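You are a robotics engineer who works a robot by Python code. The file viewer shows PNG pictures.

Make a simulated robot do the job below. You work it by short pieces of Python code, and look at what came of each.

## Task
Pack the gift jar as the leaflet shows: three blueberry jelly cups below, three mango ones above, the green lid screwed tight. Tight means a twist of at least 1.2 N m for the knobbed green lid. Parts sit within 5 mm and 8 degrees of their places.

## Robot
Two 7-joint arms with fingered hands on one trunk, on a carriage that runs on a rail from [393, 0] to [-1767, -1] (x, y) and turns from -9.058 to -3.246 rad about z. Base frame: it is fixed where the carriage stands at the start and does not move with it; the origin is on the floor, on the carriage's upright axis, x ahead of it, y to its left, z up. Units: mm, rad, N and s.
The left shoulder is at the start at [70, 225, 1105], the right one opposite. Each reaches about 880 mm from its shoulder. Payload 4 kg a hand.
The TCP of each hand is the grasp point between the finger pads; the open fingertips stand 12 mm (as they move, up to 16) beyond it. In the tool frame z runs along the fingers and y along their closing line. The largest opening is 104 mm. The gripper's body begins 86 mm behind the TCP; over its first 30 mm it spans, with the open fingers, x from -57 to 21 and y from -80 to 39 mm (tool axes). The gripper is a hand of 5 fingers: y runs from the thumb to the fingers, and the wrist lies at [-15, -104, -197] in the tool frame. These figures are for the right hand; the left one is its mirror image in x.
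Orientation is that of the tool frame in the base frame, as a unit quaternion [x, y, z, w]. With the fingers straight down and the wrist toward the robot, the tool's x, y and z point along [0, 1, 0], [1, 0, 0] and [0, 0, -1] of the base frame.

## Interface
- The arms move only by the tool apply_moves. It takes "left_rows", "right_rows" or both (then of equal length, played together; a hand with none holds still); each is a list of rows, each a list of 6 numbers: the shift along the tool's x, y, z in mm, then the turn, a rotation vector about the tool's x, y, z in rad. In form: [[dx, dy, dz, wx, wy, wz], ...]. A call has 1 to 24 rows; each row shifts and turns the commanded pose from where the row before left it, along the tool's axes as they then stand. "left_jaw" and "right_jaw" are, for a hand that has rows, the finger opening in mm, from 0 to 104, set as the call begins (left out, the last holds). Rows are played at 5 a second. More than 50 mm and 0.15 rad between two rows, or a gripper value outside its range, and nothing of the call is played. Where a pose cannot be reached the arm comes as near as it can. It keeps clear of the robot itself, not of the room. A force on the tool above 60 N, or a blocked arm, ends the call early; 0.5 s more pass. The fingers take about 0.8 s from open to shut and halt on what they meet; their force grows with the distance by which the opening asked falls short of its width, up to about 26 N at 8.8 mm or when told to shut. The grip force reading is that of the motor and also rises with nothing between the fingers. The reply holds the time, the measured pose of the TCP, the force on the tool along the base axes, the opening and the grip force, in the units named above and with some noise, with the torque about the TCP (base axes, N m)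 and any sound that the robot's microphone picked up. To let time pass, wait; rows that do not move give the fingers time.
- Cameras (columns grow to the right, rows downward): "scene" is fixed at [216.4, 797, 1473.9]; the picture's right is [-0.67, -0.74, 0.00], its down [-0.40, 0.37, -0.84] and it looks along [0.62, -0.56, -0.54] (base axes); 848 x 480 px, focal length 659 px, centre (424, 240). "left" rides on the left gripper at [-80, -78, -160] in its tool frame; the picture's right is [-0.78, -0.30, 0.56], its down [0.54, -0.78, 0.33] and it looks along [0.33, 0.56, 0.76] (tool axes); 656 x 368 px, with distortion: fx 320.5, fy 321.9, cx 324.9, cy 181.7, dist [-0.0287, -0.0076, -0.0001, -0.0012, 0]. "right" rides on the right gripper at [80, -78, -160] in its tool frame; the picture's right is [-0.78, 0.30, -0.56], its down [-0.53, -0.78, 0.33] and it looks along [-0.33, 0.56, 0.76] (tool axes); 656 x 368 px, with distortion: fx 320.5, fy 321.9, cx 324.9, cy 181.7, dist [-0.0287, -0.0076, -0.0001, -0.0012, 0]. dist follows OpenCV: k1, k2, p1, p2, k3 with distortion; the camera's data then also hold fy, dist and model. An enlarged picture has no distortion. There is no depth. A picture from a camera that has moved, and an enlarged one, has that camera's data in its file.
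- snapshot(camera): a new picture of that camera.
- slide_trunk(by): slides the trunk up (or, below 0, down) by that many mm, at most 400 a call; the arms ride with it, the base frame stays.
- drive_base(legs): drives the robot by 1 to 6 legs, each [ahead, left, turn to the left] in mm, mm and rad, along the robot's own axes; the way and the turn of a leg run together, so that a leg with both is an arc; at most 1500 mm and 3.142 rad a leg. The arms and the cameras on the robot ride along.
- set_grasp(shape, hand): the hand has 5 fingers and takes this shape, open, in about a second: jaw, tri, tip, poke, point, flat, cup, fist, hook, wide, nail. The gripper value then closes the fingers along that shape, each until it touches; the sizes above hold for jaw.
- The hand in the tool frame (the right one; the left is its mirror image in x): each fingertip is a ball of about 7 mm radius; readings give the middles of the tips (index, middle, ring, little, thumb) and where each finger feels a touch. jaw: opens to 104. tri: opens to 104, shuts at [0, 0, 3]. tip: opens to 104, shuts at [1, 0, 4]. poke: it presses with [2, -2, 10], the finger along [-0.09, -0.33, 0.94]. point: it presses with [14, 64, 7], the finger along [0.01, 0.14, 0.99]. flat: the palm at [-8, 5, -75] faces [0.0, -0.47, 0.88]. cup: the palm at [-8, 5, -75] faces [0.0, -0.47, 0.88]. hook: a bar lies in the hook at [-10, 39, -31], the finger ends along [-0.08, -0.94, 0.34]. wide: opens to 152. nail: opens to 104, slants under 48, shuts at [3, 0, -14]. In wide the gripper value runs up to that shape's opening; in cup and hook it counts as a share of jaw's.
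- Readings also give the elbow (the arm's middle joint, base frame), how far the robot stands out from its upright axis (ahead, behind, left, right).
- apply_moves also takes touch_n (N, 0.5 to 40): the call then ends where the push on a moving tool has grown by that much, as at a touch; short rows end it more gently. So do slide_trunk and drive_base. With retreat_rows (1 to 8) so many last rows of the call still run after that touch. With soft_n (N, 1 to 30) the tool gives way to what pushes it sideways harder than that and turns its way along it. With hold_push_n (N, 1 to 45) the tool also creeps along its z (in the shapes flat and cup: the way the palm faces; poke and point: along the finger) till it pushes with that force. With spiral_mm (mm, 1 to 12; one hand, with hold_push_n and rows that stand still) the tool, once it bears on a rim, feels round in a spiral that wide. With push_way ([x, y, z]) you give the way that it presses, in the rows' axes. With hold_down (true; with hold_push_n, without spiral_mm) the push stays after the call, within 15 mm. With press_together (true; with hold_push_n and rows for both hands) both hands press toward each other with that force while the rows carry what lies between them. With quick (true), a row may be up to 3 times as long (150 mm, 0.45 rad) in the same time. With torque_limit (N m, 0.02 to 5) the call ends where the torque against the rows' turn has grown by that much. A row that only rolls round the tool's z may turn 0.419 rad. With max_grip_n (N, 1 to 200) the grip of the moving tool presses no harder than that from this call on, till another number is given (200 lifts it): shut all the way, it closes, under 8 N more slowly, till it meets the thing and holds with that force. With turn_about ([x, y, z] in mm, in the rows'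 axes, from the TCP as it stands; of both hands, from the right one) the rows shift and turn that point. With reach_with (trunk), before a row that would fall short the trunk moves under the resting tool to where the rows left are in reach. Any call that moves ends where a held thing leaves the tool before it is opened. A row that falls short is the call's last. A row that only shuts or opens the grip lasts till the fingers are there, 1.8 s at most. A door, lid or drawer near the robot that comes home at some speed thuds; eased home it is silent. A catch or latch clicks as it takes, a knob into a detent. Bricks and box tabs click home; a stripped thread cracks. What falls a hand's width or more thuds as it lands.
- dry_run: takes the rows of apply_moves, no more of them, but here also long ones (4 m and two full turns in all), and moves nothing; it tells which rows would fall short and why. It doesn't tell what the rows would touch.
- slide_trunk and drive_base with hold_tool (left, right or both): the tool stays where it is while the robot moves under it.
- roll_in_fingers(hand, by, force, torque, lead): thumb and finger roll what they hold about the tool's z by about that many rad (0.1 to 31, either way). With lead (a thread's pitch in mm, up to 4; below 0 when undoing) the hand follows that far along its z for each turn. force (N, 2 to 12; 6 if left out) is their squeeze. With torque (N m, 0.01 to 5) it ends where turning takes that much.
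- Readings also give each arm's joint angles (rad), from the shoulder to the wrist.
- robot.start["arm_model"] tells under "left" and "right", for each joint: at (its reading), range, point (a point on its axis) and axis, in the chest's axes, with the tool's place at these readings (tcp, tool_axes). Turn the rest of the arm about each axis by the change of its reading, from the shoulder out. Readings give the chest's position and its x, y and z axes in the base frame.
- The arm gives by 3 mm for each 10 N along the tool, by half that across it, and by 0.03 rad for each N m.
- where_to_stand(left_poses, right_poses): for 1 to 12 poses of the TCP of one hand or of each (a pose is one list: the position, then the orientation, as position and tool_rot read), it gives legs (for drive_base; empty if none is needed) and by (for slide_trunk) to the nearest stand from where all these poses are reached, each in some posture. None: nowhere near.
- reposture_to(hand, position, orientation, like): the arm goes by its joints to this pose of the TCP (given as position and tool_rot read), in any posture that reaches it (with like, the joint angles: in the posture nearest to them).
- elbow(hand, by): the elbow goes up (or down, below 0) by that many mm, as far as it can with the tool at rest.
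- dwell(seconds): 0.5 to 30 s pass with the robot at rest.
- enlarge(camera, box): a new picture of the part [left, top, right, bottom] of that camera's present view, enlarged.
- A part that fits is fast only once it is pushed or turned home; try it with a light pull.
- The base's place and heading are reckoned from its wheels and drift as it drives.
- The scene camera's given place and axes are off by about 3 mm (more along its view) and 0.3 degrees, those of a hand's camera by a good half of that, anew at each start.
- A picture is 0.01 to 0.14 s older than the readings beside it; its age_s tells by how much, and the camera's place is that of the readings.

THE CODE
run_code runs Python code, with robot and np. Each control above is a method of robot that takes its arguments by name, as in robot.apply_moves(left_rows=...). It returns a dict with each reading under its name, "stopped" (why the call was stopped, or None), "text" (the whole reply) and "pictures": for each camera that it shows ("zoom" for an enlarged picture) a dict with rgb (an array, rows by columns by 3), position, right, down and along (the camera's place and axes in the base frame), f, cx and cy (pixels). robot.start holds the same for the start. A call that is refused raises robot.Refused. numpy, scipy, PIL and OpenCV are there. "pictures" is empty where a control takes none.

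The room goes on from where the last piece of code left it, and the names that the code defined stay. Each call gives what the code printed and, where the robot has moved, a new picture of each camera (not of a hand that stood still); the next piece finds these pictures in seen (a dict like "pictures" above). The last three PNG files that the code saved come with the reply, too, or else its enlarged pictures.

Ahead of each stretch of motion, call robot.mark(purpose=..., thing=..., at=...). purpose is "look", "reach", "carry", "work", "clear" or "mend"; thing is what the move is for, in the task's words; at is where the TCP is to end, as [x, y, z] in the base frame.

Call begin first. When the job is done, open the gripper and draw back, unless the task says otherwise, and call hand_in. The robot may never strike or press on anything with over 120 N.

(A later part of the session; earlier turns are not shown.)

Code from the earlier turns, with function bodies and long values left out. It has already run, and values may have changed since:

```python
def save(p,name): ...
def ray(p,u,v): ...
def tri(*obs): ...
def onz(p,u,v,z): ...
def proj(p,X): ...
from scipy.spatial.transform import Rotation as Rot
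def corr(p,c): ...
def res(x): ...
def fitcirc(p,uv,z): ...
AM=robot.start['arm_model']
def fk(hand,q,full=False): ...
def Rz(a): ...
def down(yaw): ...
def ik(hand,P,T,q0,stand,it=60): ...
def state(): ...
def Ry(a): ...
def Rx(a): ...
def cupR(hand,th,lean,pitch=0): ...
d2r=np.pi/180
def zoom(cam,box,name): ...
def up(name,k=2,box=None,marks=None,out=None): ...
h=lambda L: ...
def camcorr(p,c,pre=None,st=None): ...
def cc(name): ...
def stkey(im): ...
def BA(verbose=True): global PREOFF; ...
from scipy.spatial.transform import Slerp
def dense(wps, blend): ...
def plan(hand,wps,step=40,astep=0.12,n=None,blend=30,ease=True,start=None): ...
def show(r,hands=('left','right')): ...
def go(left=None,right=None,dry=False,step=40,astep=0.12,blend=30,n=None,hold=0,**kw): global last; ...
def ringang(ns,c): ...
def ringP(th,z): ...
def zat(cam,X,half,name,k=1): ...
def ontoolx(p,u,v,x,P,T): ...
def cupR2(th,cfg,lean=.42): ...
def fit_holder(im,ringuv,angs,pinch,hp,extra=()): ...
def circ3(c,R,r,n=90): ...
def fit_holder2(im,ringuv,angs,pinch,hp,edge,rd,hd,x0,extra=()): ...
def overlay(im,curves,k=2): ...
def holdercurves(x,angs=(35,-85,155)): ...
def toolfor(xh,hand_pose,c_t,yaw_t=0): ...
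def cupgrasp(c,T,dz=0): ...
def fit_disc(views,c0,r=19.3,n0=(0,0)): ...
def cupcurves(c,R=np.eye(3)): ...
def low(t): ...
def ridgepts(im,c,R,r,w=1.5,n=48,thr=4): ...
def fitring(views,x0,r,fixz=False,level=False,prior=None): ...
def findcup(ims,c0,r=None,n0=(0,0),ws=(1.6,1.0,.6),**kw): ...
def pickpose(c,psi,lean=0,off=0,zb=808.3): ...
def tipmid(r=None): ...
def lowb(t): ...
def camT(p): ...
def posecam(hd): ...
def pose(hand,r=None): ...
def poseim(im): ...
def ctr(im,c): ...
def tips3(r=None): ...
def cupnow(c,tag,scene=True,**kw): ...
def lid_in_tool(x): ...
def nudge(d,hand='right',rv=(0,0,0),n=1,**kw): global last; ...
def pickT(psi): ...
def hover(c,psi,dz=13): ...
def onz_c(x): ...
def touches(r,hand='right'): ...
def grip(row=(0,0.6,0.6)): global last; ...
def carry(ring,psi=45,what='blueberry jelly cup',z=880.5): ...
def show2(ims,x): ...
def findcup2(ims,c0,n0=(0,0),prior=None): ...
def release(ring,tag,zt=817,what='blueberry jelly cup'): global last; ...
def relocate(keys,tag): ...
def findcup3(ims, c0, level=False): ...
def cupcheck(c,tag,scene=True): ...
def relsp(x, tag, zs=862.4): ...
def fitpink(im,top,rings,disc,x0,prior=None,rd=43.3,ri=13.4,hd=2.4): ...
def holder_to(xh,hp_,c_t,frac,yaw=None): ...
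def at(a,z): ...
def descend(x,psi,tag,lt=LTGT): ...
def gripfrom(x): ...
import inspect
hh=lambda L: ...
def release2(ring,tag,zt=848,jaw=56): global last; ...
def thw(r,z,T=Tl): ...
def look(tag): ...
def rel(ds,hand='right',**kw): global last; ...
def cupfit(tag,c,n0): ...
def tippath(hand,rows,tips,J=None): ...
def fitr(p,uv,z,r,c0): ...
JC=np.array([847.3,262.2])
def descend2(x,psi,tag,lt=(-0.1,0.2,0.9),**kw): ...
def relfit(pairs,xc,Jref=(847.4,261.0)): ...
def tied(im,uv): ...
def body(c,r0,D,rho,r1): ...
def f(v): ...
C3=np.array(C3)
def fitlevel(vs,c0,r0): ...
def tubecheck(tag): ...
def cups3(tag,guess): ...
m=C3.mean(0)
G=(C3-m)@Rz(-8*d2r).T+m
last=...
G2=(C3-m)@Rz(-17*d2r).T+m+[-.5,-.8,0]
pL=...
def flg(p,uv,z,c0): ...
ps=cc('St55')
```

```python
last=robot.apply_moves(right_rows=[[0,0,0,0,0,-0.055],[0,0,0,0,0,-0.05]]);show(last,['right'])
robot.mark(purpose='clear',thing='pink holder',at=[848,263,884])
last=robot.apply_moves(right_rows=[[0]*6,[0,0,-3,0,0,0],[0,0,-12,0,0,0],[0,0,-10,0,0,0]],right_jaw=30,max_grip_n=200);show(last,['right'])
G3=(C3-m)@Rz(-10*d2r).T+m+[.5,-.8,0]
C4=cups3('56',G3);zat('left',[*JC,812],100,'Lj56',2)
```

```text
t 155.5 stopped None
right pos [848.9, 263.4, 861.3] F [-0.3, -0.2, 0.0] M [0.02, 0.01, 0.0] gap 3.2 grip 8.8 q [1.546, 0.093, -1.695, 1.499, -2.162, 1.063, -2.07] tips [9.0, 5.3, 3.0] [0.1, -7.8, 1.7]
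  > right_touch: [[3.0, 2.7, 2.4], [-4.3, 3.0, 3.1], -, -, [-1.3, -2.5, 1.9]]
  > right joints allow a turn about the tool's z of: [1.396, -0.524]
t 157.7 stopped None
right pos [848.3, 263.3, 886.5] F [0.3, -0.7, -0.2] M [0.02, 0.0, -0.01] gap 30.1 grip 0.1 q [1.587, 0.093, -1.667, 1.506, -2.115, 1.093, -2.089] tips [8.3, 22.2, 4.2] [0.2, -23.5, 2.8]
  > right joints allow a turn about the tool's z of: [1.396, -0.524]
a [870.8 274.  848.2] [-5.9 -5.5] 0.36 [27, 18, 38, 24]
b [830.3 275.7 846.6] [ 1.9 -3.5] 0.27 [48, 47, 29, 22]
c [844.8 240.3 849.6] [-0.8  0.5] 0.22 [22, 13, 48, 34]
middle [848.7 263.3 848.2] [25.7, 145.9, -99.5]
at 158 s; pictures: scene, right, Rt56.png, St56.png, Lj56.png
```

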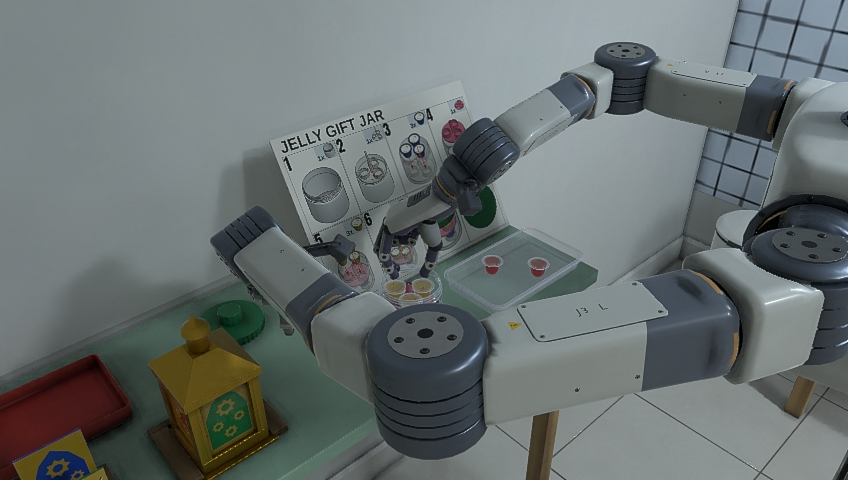

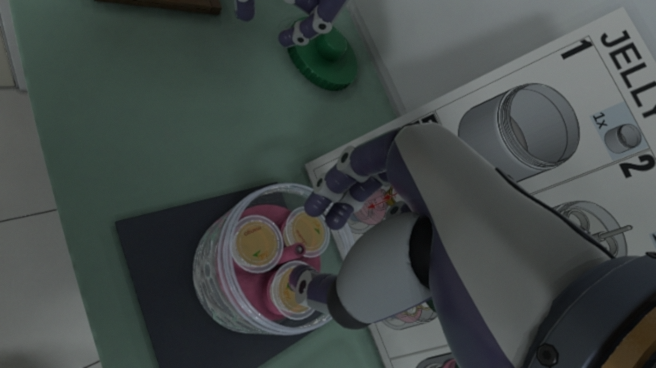

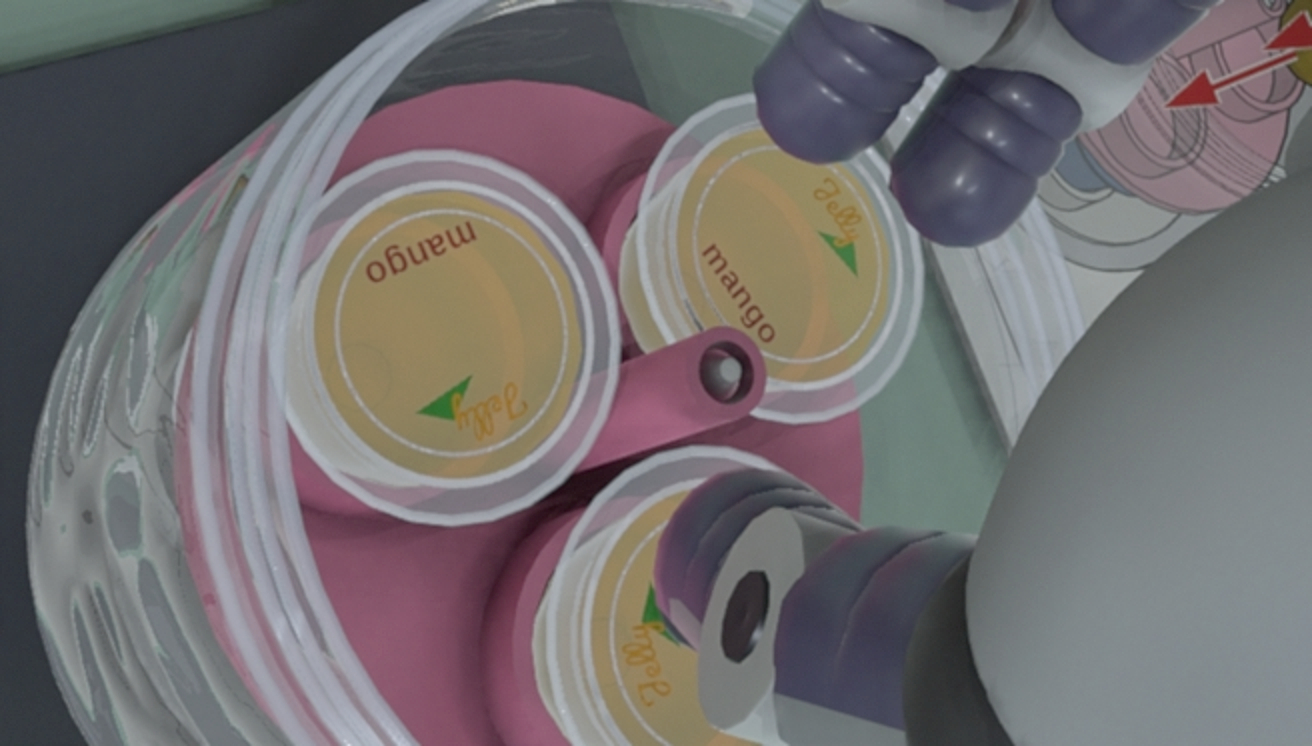

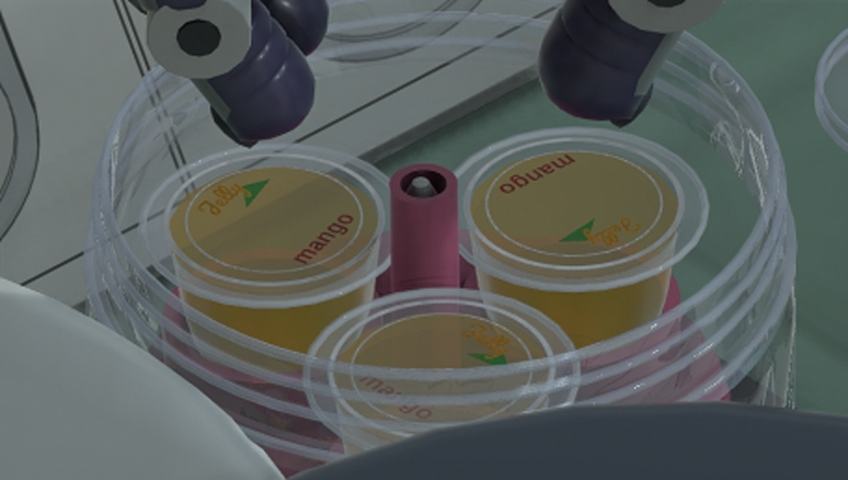

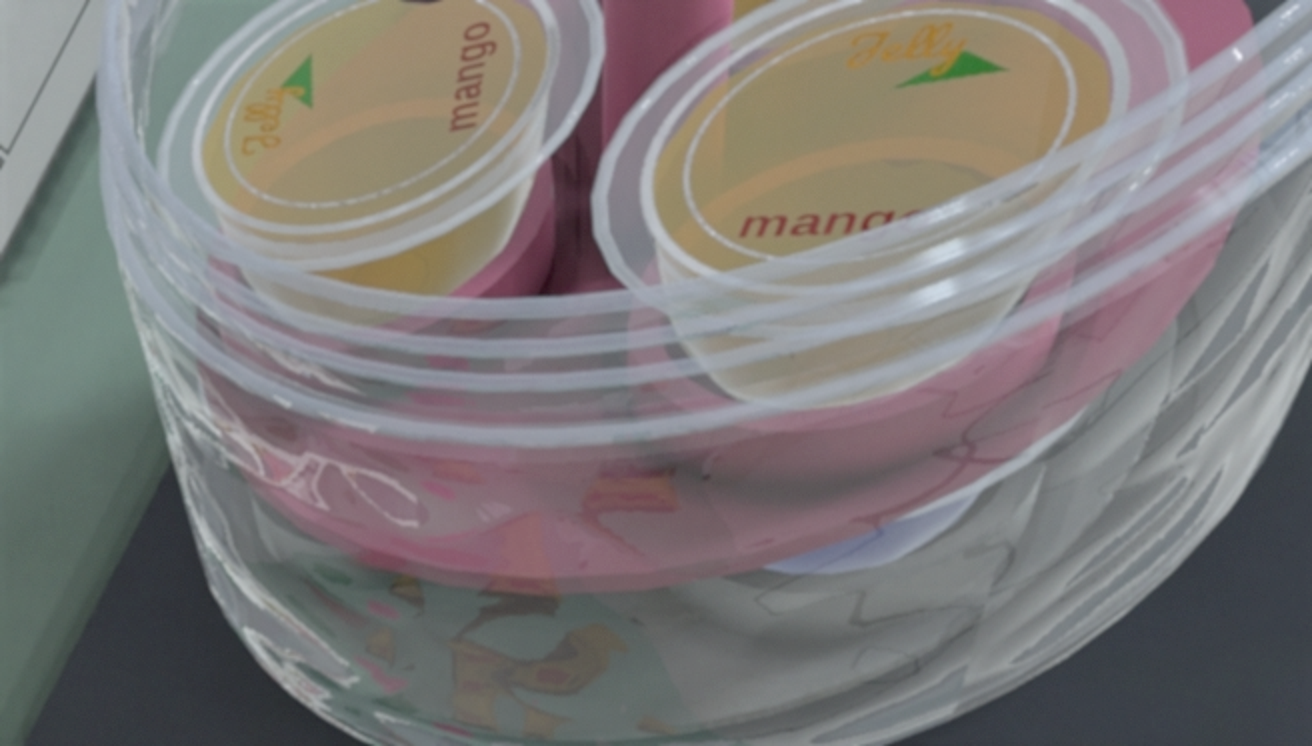

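```python
ps=cc('St56')
pts=[]
for nm,uv,c0 in (('a',[(140,225),(158,183),(210,155),(270,143),(340,158),(385,195),(152,262),(195,292),(255,306),(330,300),(380,272)],[872,272]),('b',[(304,375),(320,335),(375,300),(440,289),(510,302),(562,335),(580,378)],[830,277]),('c',[(709,210),(690,165),(640,137),(575,127),(510,138),(465,168),(695,250),(640,283),(570,293),(500,280)],[846,239])):
    c=fitr(ps,uv,846.8,19.2,c0);print(nm,c);pts.append(c[0])
pts=np.array(pts);mm=pts.mean(0);print(mm,[float(np.degrees(np.arctan2(*(c-mm)[::-1])).round(1)) for c in pts])
for nm,c0 in zip('abc',pts):
    x2,R2,e,n_=findcup2(['St56'],[*c0,847.8]);print(nm,'tilt',(x2[3:]/d2r).round(1),e,n_)
pL=tied('Lj56',hh([(136,70),(148,140),(184,197),(244,240),(334,274),(464,296),(604,292),(744,268),(884,227),(1034,164),(1184,82),(1274,22)]))
print('white b',fitr(pL,hh([(762,568),(810,573),(860,568),(920,548),(955,520),(973,492)]),800,12.6,[826,275]),fitr(pL,hh([(880,530),(930,508),(970,490),(1030,450),(1085,408)]),816,19.2,[826,275]))
print('mango b',flg(pL,[(593,215),(605,155),(655,92),(615,278),(1188,70),(1178,130),(1160,15)],846.8,[830,279]))
zat('scene',[*JC,862],45,'Sj56',2)
```

```text
a (array([872.4, 273.2]), np.float64(1.67))
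b (array([830.3, 277.9]), np.float64(0.38))
c (array([846.1, 238.6]), np.float64(0.56))
[849.6    263.2333] [23.6, 142.8, -98.1]
a tilt [-0.6  0.3] 0.24 [40, 37]
b tilt [-1.  -0.4] 0.16 [43, 30]
c tilt [-0.9  0.8] 0.15 [48, 34]
Lj56 rim [847.3 260.1] 0.64
white b (array([829.2, 276.4]), np.float64(0.45)) (array([830. , 276.1]), np.float64(0.51))
mango b (array([829.7, 277.5]), np.float64(0.24))
at 158 s; pictures: Sj56.png
```

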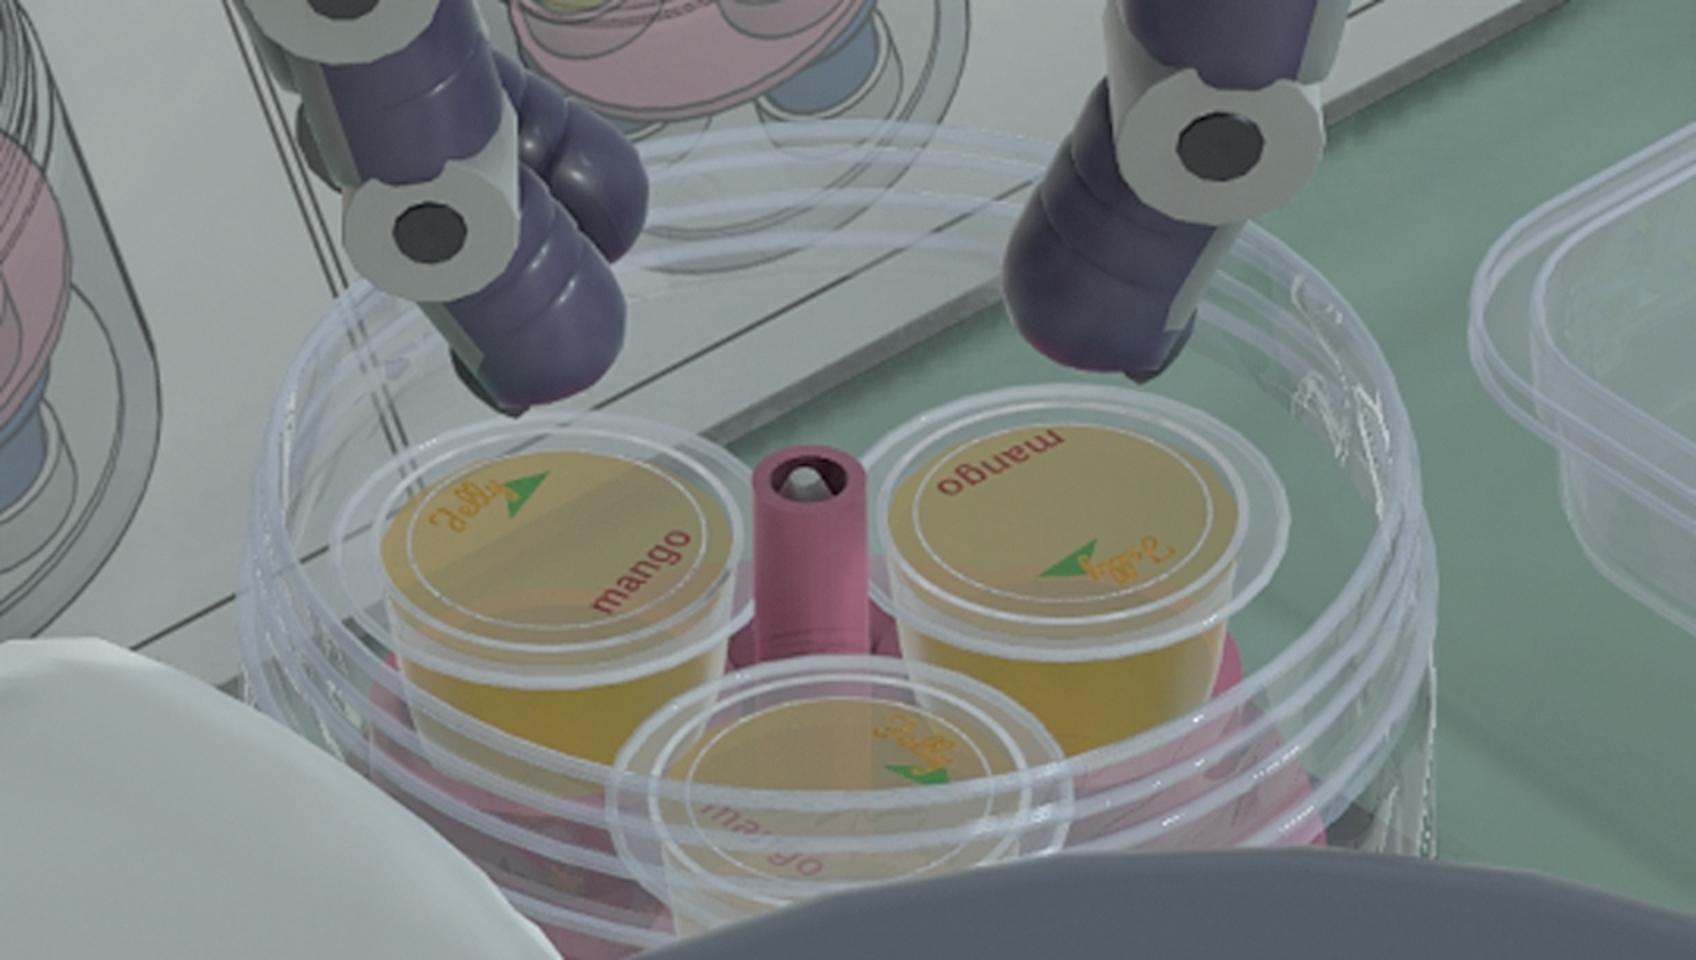

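```python
pj=cc('Sj56')
inn=hh([(600,762),(720,782),(845,789),(985,777),(1105,743),(1245,678),(1342,585),(1378,520),(462,712),(372,652),(303,565)])
print(fitr(pj,inn,864.6,46.1,JC));JC=fitr(pj,inn,864.6,46.1,JC)[0]+[-.3,-.1];print(JC)
def sideT(al,ph):
    al*=d2r;ph*=d2r;z=np.array([np.cos(al)*np.cos(ph),np.sin(al)*np.cos(ph),-np.sin(ph)]);y=np.array([np.sin(al),-np.cos(al),0]);return np.c_[np.cross(y,z),y,z]
TS=sideT(85,27);PS=np.array([*(JC-4*TS[:2,2]/np.linalg.norm(TS[:2,2])),826.0]);print(PS)
P,T=pose('right');Tm=Slerp([0,1],Rot.from_matrix([T,TS]))(.7).as_matrix()
WR=[(np.array([PS[0],PS[1]-6,868.]),Tm),(PS,TS)]
LID=np.array([1036.4,481.1]);TL=down(0.35);print(TL.round(2),pose('left')[1].round(2))
WL=[(np.array([1000,472,858.]),TL),(np.array([*LID,835.]),TL)]
go(left=WL,right=WR,dry=True)
print(last['left_joint angles'],last['right_joint angles']);print([ (j['range']) for j in robot.start['arm_model']['left']['joints']] if 'joints' in robot.start['arm_model']['left'] else robot.start['arm_model']['left'])
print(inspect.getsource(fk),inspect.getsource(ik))
```

```text
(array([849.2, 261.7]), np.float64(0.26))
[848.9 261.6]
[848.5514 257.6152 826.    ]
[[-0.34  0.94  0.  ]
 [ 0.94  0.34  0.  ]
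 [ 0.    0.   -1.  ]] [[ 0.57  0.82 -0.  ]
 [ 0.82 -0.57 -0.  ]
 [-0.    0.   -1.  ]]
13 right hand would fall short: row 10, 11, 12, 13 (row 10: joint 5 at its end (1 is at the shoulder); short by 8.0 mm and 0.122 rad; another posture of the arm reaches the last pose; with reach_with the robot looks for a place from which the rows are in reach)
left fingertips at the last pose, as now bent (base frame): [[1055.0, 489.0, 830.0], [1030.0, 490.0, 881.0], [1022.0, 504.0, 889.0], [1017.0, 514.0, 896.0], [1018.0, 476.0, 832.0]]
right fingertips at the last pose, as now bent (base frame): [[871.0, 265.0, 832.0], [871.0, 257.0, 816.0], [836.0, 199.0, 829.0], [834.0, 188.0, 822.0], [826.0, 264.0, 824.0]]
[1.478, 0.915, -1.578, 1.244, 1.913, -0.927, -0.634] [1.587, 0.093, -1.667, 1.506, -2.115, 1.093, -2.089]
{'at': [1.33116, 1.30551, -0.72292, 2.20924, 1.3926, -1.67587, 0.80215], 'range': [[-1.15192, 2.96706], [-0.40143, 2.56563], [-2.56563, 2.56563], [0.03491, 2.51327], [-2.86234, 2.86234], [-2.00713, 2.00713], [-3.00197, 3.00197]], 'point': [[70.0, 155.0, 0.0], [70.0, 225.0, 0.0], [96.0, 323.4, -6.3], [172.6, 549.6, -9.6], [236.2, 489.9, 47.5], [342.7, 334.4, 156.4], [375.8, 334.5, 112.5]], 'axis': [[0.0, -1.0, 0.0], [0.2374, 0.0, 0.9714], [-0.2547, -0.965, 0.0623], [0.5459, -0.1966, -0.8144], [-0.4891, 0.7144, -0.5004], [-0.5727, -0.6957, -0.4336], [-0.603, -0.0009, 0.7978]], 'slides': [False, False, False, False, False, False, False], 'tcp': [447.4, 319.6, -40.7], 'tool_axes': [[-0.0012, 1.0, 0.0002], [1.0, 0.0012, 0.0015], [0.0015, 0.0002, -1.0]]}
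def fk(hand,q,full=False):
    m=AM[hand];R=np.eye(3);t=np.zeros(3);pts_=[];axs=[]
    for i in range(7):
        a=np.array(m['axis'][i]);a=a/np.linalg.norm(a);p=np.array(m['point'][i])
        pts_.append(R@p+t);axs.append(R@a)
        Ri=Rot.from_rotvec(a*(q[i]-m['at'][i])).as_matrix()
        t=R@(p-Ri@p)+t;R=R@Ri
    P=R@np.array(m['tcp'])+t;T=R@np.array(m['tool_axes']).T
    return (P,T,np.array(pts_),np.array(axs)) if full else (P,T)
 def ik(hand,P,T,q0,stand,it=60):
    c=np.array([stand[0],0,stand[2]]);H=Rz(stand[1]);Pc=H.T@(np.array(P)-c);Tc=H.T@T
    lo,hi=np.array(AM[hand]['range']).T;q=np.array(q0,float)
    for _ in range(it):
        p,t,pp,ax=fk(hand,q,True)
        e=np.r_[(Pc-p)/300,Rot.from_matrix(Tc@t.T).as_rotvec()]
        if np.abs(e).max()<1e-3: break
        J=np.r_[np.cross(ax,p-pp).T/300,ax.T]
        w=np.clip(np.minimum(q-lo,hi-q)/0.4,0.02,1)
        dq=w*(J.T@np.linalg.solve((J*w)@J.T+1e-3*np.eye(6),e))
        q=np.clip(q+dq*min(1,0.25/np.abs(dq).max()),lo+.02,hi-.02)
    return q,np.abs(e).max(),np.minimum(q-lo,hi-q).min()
at 158 s; pictures: scene
```

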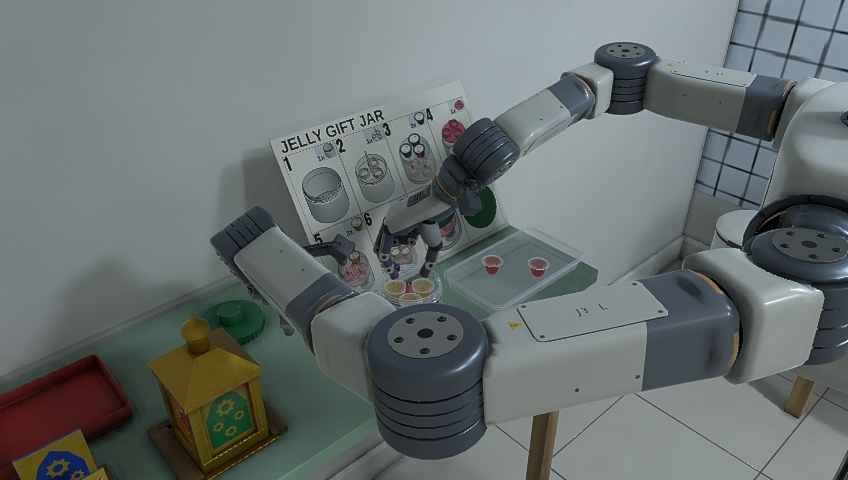

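```python
print([k for k in last.keys() if 'chest' in k or 'elbow' in k or 'base' in k or 'trunk' in k]);print(last['text'])
stand=(327,0.224,1104);qR=np.array(last['right_joint angles']);qL=np.array(last['left_joint angles'])
print(AM['right']['range'])
def world(hand,q,stand=stand):
    p,t,pp,ax=fk(hand,q,True);H=Rz(stand[1]);c=np.array([stand[0],0,stand[2]]);return H@p+c,H@t,pp@H.T+c
print(world('right',qR)[0],pose('right')[0])
rng=np.random.default_rng(0);lo,hi=np.array(AM['right']['range']).T
for al in (60,85):
    Tq=sideT(al,27);S=[]
    for i in range(60):
        q,e,mg=ik('right',PS,Tq,rng.uniform(lo,hi),stand,120)
        if e<2e-3 and mg>.15: S.append((np.abs(q-qR).sum(),q,mg))
    S.sort(key=lambda s:s[0])
    for s_ in S[:10]: print(al,s_[1].round(2),round(s_[2],2),'elbow',world('right',s_[1])[2][3].round(0))
```

```text
['left_elbow', 'right_elbow', 'trunk travel left (down, up)', 'chest position', 'chest axes']
time_s: 157.7
left_position: [901.1, 448.8, 862.0]
left_tool_rot: [0.886, 0.464, -0.001, 0.001]
left_contact_force: [0.2, 0.9, 0.1]
left_moment: [0.01, 0.01, 0.01]
left_finger_gap: 25.0
left_gripper_force: 0.1
left_shape: tip
left_fingertips: [[0.9, 18.9, 4.4], [10.0, -4.0, -47.1], [25.3, -7.1, -55.5], [36.3, -7.9, -62.4], [0.1, -19.8, 2.5]]
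left_joint angles: [1.478, 0.915, -1.578, 1.244, 1.913, -0.927, -0.634]
left_elbow: [505.5, 534.2, 1086.8]
right_position: [848.3, 263.3, 886.5]
right_tool_rot: [0.399, 0.917, 0.007, 0.003]
right_contact_force: [0.3, -0.7, -0.2]
right_moment: [0.02, 0.0, -0.01]
right_finger_gap: 30.1
right_gripper_force: 0.1
right_shape: tri
right_fingertips: [[8.3, 22.2, 4.2], [-9.9, 22.4, 3.5], [-24.9, -6.8, -54.8], [-36.4, -8.2, -62.1], [0.2, -23.5, 2.8]]
right_joint angles: [1.587, 0.093, -1.667, 1.506, -2.115, 1.093, -2.089]
right_elbow: [779.9, -141.3, 1112.7]
right joints allow a turn about the tool's z of: [1.396, -0.524]
trunk travel left (down, up): [-603.0, 337.0]
robot x, y, heading: [326.2, 1.1, 0.225]
stands out: [721.0, 2284.0, 636.0, 296.0]
chest position: [327.0, -0.6, 1110.4]
chest axes: [[0.975, 0.2222, -0.0001], [-0.2222, 0.975, 0.0], [0.0001, 0.0, 1.0]]
[[-1.15192, 2.96706], [-0.40143, 2.56563], [-2.56563, 2.56563], [0.03491, 2.51327], [-2.86234, 2.86234], [-2.00713, 2.00713], [-3.00197, 3.00197]]
[847.7906 263.7015 882.6195] [847.9265 261.9538 887.8079]
60 [ 0.51  0.01 -1.09  1.7   2.59  1.27 -0.81] 0.27 elbow [ 613. -151.  812.]
60 [ 0.21 -0.22 -0.76  1.7   2.4   1.03 -1.17] 0.18 elbow [ 506. -100.  785.]
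60 [ 0.75  0.1  -1.34  1.7  -0.38 -1.4   2.58] 0.42 elbow [ 679. -166.  859.]
60 [ 0.61  0.06 -1.2   1.7  -0.48 -1.33  2.43] 0.46 elbow [ 643. -160.  830.]
60 [ 0.56  0.04 -1.14  1.7  -0.52 -1.3   2.38] 0.44 elbow [ 628. -156.  821.]
85 [ 1.67  0.09 -2.33  1.76 -0.08 -0.98 -2.76] 0.23 elbow [ 780. -143. 1122.]
85 [ 1.67  0.08 -2.34  1.76 -0.08 -0.98 -2.75] 0.22 elbow [ 779. -140. 1125.]
85 [ 1.05  0.34 -1.59  1.76 -0.12 -0.9   2.66] 0.34 elbow [ 743. -233.  941.]
85 [ 0.99  0.34 -1.51  1.76 -0.12 -0.9   2.58] 0.42 elbow [ 733. -235.  925.]
85 [ 0.5   0.17 -0.94  1.76 -0.08 -0.84  1.89] 0.57 elbow [ 624. -205.  814.]
85 [ 0.59  0.22 -1.04  1.76 -0.09 -0.85  2.03] 0.62 elbow [ 648. -217.  831.]
85 [ 0.36  0.04 -0.75  1.76 -0.05 -0.83  1.61] 0.44 elbow [ 574. -173.  790.]
85 [ 0.21 -0.16 -0.54  1.76 -0.01 -0.82  1.26] 0.24 elbow [ 516. -122.  781.]
85 [ 0.19 -0.19 -0.51  1.76 -0.01 -0.82  1.2 ] 0.21 elbow [ 507. -113.  782.]
at 158 s; pictures: none, as the robot has not moved
```

```python
stand=(327,0.224,1108)
def follow(hand,wps,q,start):
    rows=plan(hand,wps,20,0.06,blend=20,start=start);P,T=start;mn=9;emax=0
    for r_ in rows:
        P=P+T@np.array(r_[:3]);T=T@Rot.from_rotvec(r_[3:]).as_matrix();q,e,mg=ik(hand,P,T,q,stand);mn=min(mn,mg);emax=max(emax,e)
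    return q,emax,mn
st=pose('right')
for ph in (27,33):
  for al in (45,60,75,85,95,100,105,110):
    Tq=sideT(al,ph);q,e,mn=follow('right',[(PS,Tq)],qR,st);print(ph,al,q.round(2),round(e,3),round(mn,2),world('right',q,stand)[2][3].round(0))
```

```text
27 45 [ 1.39 -0.14 -2.03  1.56 -2.84  1.71  0.24] 0.001 0.02 [ 750.  -68. 1040.]
27 60 [ 1.6  -0.11 -2.25  1.7  -2.84  1.43  0.38] 0.001 0.02 [ 762.  -79. 1104.]
27 75 [ 1.86 -0.26 -2.55  1.76 -2.84  1.12  0.76] 0.088 0.02 [ 733.  -39. 1186.]
27 85 [ 0.09 -0.38 -0.31  1.76 -2.84  0.82 -2.32] 0.25 0.02 [461. -65. 798.]
27 95 [ 0.33 -0.01 -0.6   1.71 -2.84  0.79 -1.97] 0.001 0.02 [ 566. -163.  792.]
27 100 [ 0.75  0.34 -1.15  1.68 -2.84  0.58 -1.32] 0.001 0.02 [ 689. -247.  874.]
27 105 [ 0.86  0.38 -1.26  1.63 -2.7   0.47 -1.35] 0.001 0.16 [ 711. -255.  902.]
27 110 [ 0.93  0.4  -1.32  1.59 -2.48  0.37 -1.52] 0.001 0.38 [ 724. -257.  920.]
33 45 [ 1.34 -0.1  -1.91  1.56 -2.84  1.72  0.06] 0.001 0.02 [ 751.  -79. 1024.]
33 60 [ 1.5  -0.02 -2.08  1.7  -2.84  1.45  0.12] 0.001 0.02 [ 769. -105. 1074.]
33 75 [ 1.87 -0.21 -2.52  1.76 -2.84  1.06  0.58] 0.001 0.02 [ 739.  -53. 1191.]
33 85 [ 1.89 -0.15 -2.55  1.77 -2.84  0.93  0.61] 0.182 0.02 [ 746.  -71. 1196.]
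33 95 [ 0.46  0.09 -0.75  1.72 -2.84  0.87 -1.77] 0.041 0.02 [ 609. -185.  810.]
33 100 [ 0.89  0.36 -1.29  1.69 -2.84  0.67 -1.21] 0.001 0.02 [ 718. -247.  909.]
33 105 [ 0.94  0.38 -1.33  1.66 -2.69  0.57 -1.33] 0.001 0.17 [ 727. -251.  923.]
33 110 [ 0.99  0.39 -1.37  1.61 -2.5   0.48 -1.49] 0.001 0.36 [ 735. -253.  936.]
at 158 s; pictures: none, as the robot has not moved
```

```python
P,T=pose('right')
for ph,al in ((27,95),(27,102),(27,110),(33,85),(33,95),(33,102),(38,85),(38,95)):
    Tq=sideT(al,ph);rows=plan('right',[(PS,Tq)],40,0.12);print(ph,al,robot.dry_run(right_rows=rows)['text'].split('\n')[0][:230])
```

```text
27 95 every row is in reach
27 102 every row is in reach
27 110 every row is in reach
33 85 right hand would fall short: row 10, 11 (row 10: joint 5 at its end (1 is at the shoulder); short by 7.0 mm and 0.122 rad; another posture of the arm reaches the last pose; with reach_with the robot looks for a place from which th
33 95 every row is in reach
33 102 every row is in reach
38 85 right hand would fall short: row 11 (row 11: joint 5 at its end (1 is at the shoulder); short by 4.0 mm and 0.07 rad; another posture of the arm reaches the last pose; with reach_with the robot looks for a place from which the row
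38 95 every row is in reach
at 158 s; pictures: scene
```

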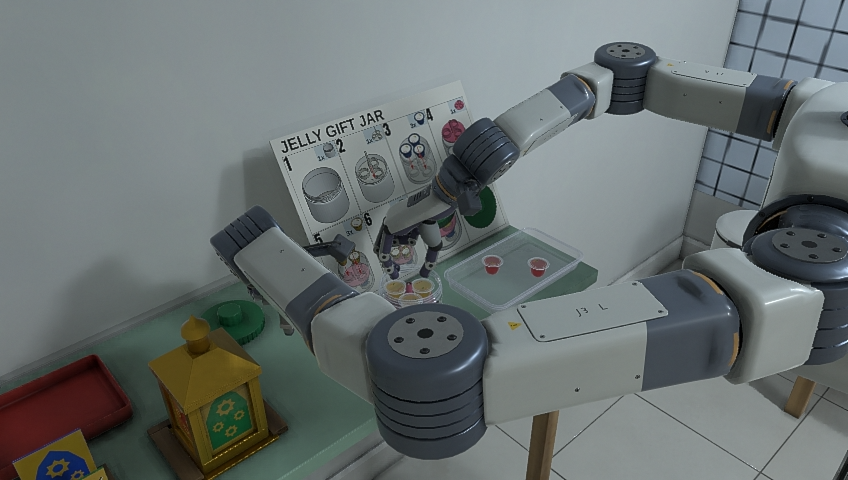

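```python
TS=sideT(99,29);fw=np.r_[TS[:2,2]/np.linalg.norm(TS[:2,2]),0];PS=np.r_[JC,825.0]-4*fw
robot.mark(purpose='reach',thing='gift jar',at=PS.round(1).tolist())
last=robot.set_grasp(shape='wide',hand='right');show(last,['right']);print(last['right_fingertips'])
robot.mark(purpose='reach',thing='green lid',at=[*LID.tolist(),808])
last=robot.set_grasp(shape='tri',hand='left');show(last,['left'])
P,T=pose('right');Tm=Slerp([0,1],Rot.from_matrix([T,TS]))(.6).as_matrix()
WR=[(np.array([PS[0],PS[1]-3,876.]),Tm),(PS-3*fw+[0,0,24],TS)]
WL=[(np.array([1000,472,856.]),TL),(np.array([*LID,836.]),TL)]
go(left=WL,right=WR,dry=True)
```

```text
t 158.6 stopped None
right pos [848.1, 263.4, 886.7] F [-0.1, 0.7, 0.4] M [-0.02, 0.0, 0.01] gap 147.7 grip 0.0 q [1.587, 0.093, -1.667, 1.506, -2.115, 1.094, -2.089] tips [6.5, 80.8, -13.7] [-1.9, -82.4, -13.3]
[[6.5, 80.8, -13.7], [-10.3, 79.8, -10.7], [-27.7, 74.3, -12.5], [-45.1, 69.9, -28.6], [-1.9, -82.4, -13.3]]
t 159.5 stopped None
left pos [901.1, 448.8, 862.1] F [0.5, -0.2, -0.4] M [-0.03, 0.02, -0.03] gap 95.6 grip 0.1 q [1.478, 0.915, -1.578, 1.244, 1.913, -0.927, -0.635] tips [-8.2, 56.4, 4.2] [0.4, -57.8, 2.0]
12 every row is in reach
left fingertips at the last pose, as now bent (base frame): [[1095.0, 494.0, 831.0], [1089.0, 511.0, 830.0], [1022.0, 504.0, 889.0], [1017.0, 514.0, 896.0], [982.0, 461.0, 832.0]]
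right fingertips at the last pose, as now bent (base frame): [[932.0, 260.0, 861.0], [935.0, 253.0, 846.0], [936.0, 241.0, 833.0], [936.0, 213.0, 827.0], [770.0, 229.0, 856.0]]
at 164 s; pictures: scene, right, left
```

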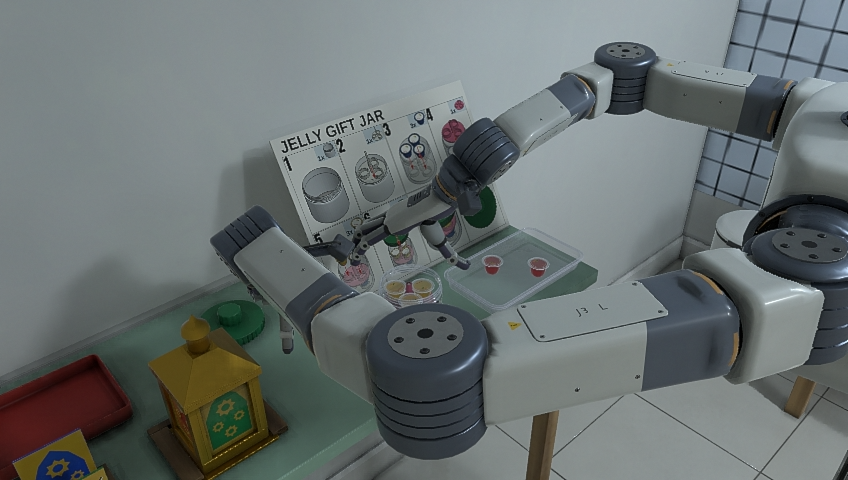

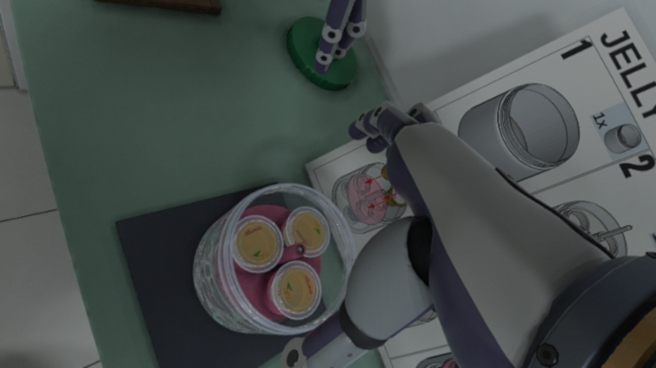

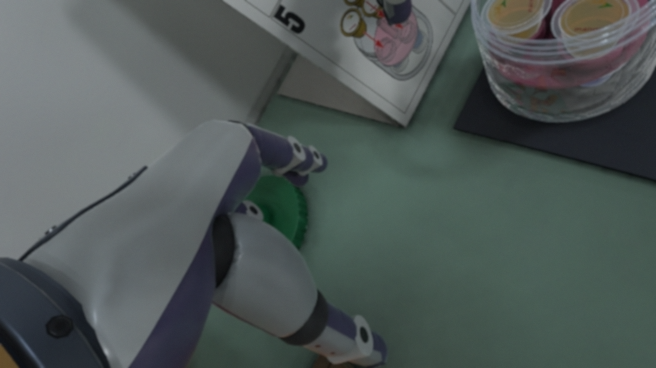

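```python
robot.mark(purpose='reach',thing='green lid and gift jar',at=[*LID.tolist(),836])
go(left=WL,right=WR,left_jaw=56,right_jaw=122)
print(last['right_fingertips'],last['right_elbow'],last['left_elbow'])
def tipsw(hand,r=None):
    r=r or last;P,T=pose(hand);return np.array([P+T@np.array(t) for t in r[hand+'_fingertips']])
print(tipsw('right').round(0));print(tipsw('left').round(0))
zat('left',[*LID,806],110,'Ll57',2);zat('scene',[*LID,806],50,'Sl57');zat('scene',[860,235,830],90,'Sj57',2)
```

```text
t 170.4 stopped None
left pos [1035.1, 481.7, 833.0] F [-0.8, 0.7, 0.0] M [0.01, -0.01, 0.02] gap 56.1 grip 0.0 q [1.511, 0.478, -1.761, 0.703, 1.417, -0.794, 0.487] tips [-9.7, 35.5, 4.4] [-0.5, -35.6, 3.2]
right pos [850.7, 255.5, 849.2] F [-0.7, -0.6, -0.4] M [0.0, 0.02, 0.02] gap 123.5 grip 0.0 q [0.873, 0.374, -1.246, 1.733, -2.868, 0.658, -1.171] tips [5.9, 68.1, -3.3] [-0.4, -68.7, -3.3]
  > left joints allow a turn about the tool's z of: [0.349, -0.698]
  > right joints allow a turn about the tool's z of: [4.712, -2.793]
left miss [-0.8  0.9 -2.6] [-0.    -0.002  0.002]
right miss [ 0.2  2.4 -0.9] [ 0.002 -0.006 -0.001]
[[5.9, 68.1, -3.3], [-11.7, 68.1, -2.4], [-27.7, 69.3, -5.1], [-43.0, 66.2, -25.8], [-0.4, -68.7, -3.3]] [717.3, -254.1, 903.5] [616.5, 438.4, 1085.6]
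[[917. 268. 855.]
 [919. 260. 839.]
 [922. 250. 827.]
 [923. 225. 823.]
 [783. 243. 849.]]
[[1072.  485.  829.]
 [1065.  503.  830.]
 [1020.  503.  889.]
 [1016.  513.  896.]
 [1002.  469.  830.]]
at 170 s; pictures: scene, right, left, Ll57.png, Sl57.png, Sj57.png
```

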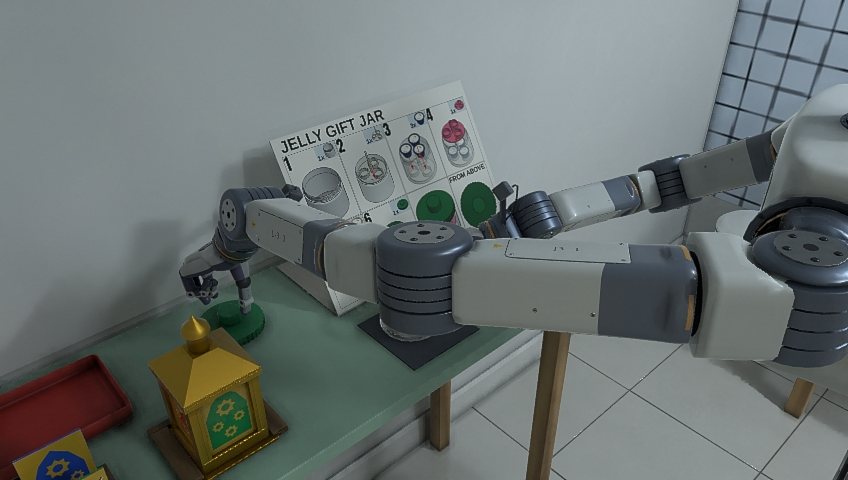

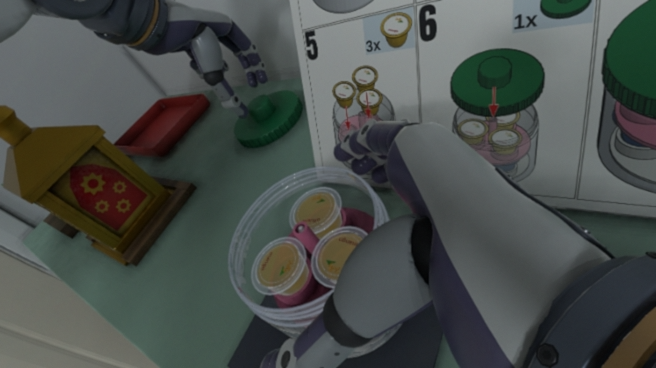

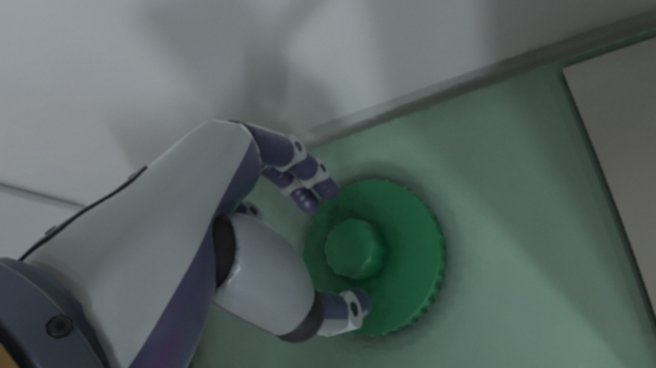

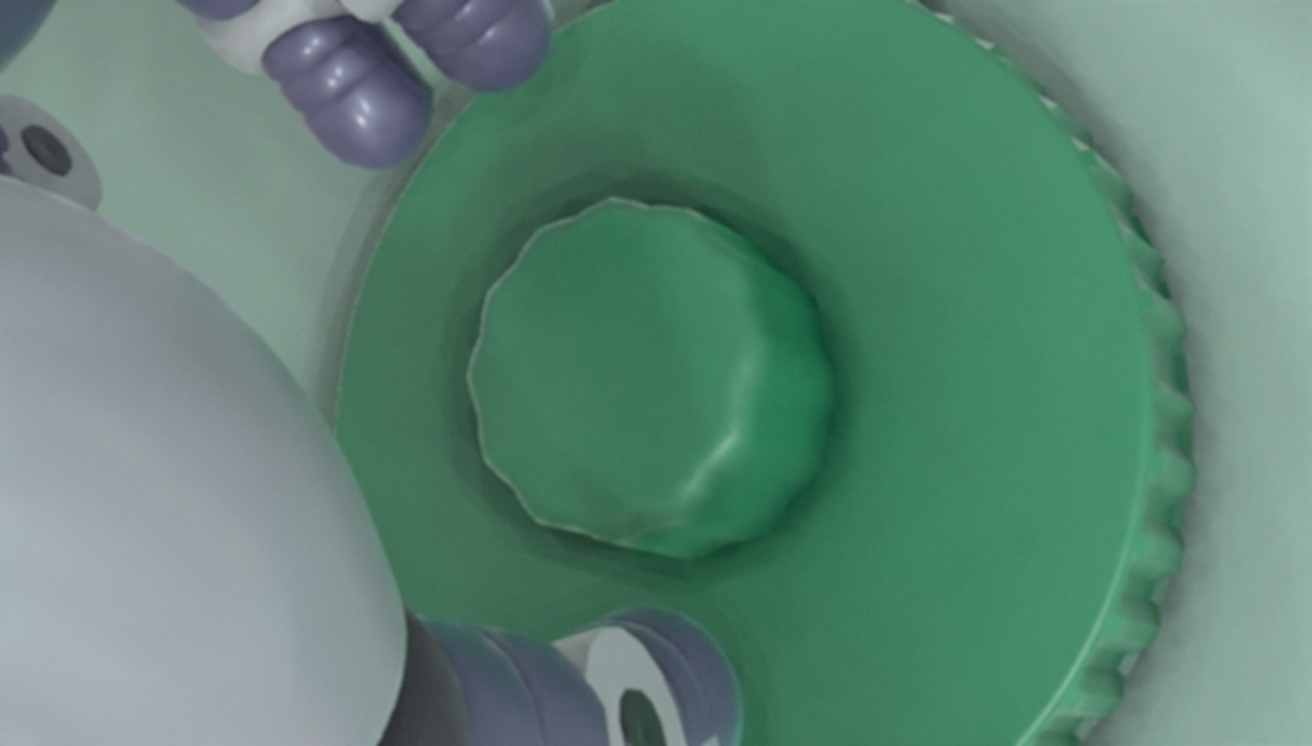

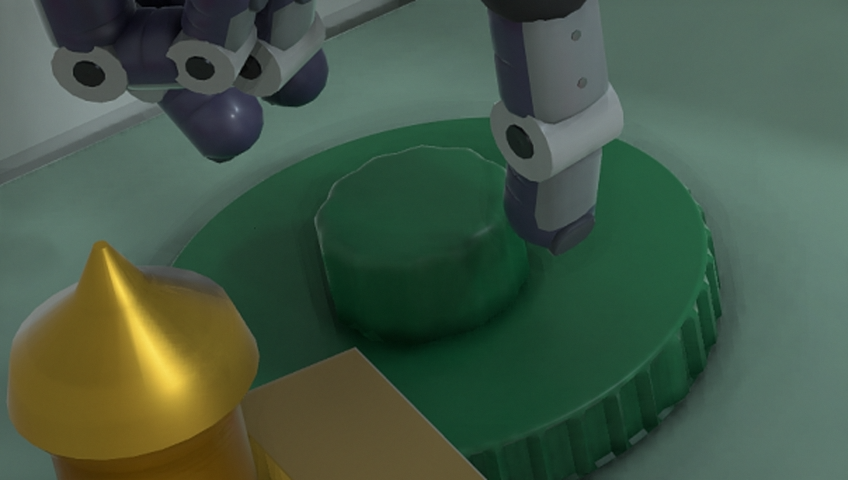

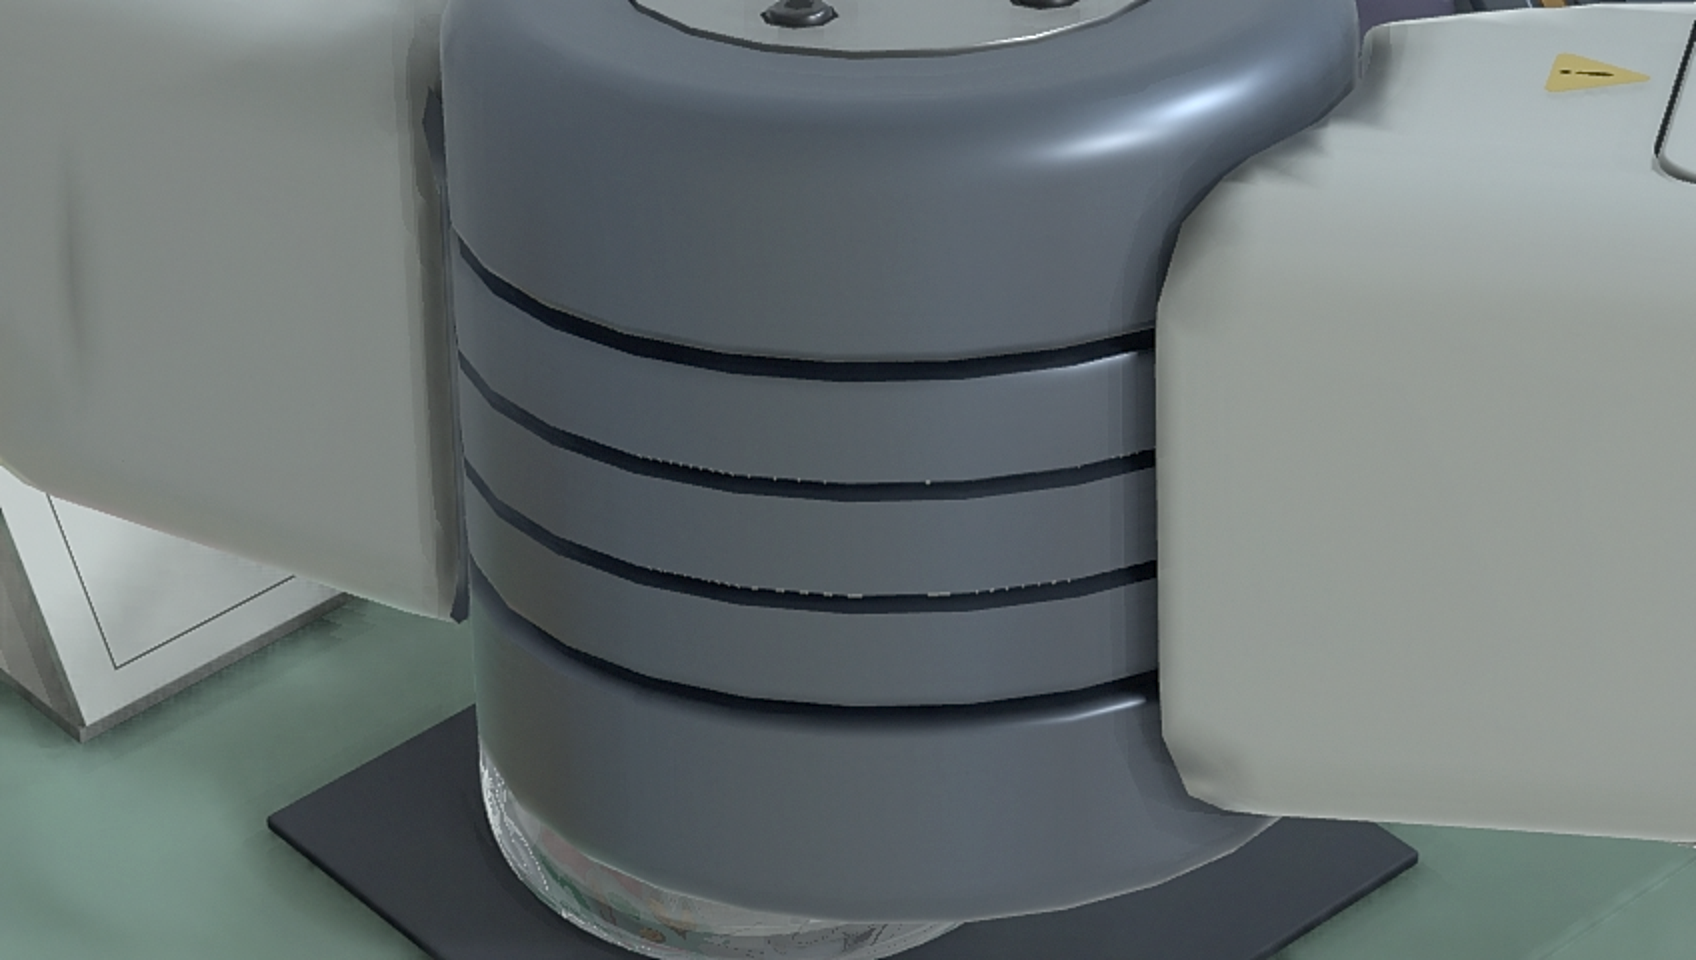

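```python
pl=cc('Ll57')
print('knob top',fitcirc(pl,hh([(612,197),(540,230),(485,298),(469,375),(485,457),(537,521),(610,532),(680,500),(738,440),(752,360),(745,265),(688,210)]),814.9))
print('lid top',fitcirc(pl,hh([(560,28),(440,140),(375,250),(340,390),(950,25),(1080,155),(1140,300),(1147,450),(1110,600),(1035,725)]),795.8))
print('knob foot',fitcirc(pl,hh([(790,280),(820,325),(835,390),(820,455),(770,530),(700,558)]),795.8))
print(pose('left')[0],pose('right')[0])
zat('right',[*JC,850],140,'Rj57',2)
```

```text
knob top (array([1035.8,  481.4]), np.float64(17.9), np.float64(0.72))
lid top (array([1035.7,  481.3]), np.float64(51.2), np.float64(0.24))
knob foot (array([1035. ,  481.8]), np.float64(17.9), np.float64(0.24))
[1035.634   481.9527  833.3723] [850.239  257.0823 848.1314]
at 170 s; pictures: Rj57.png
```

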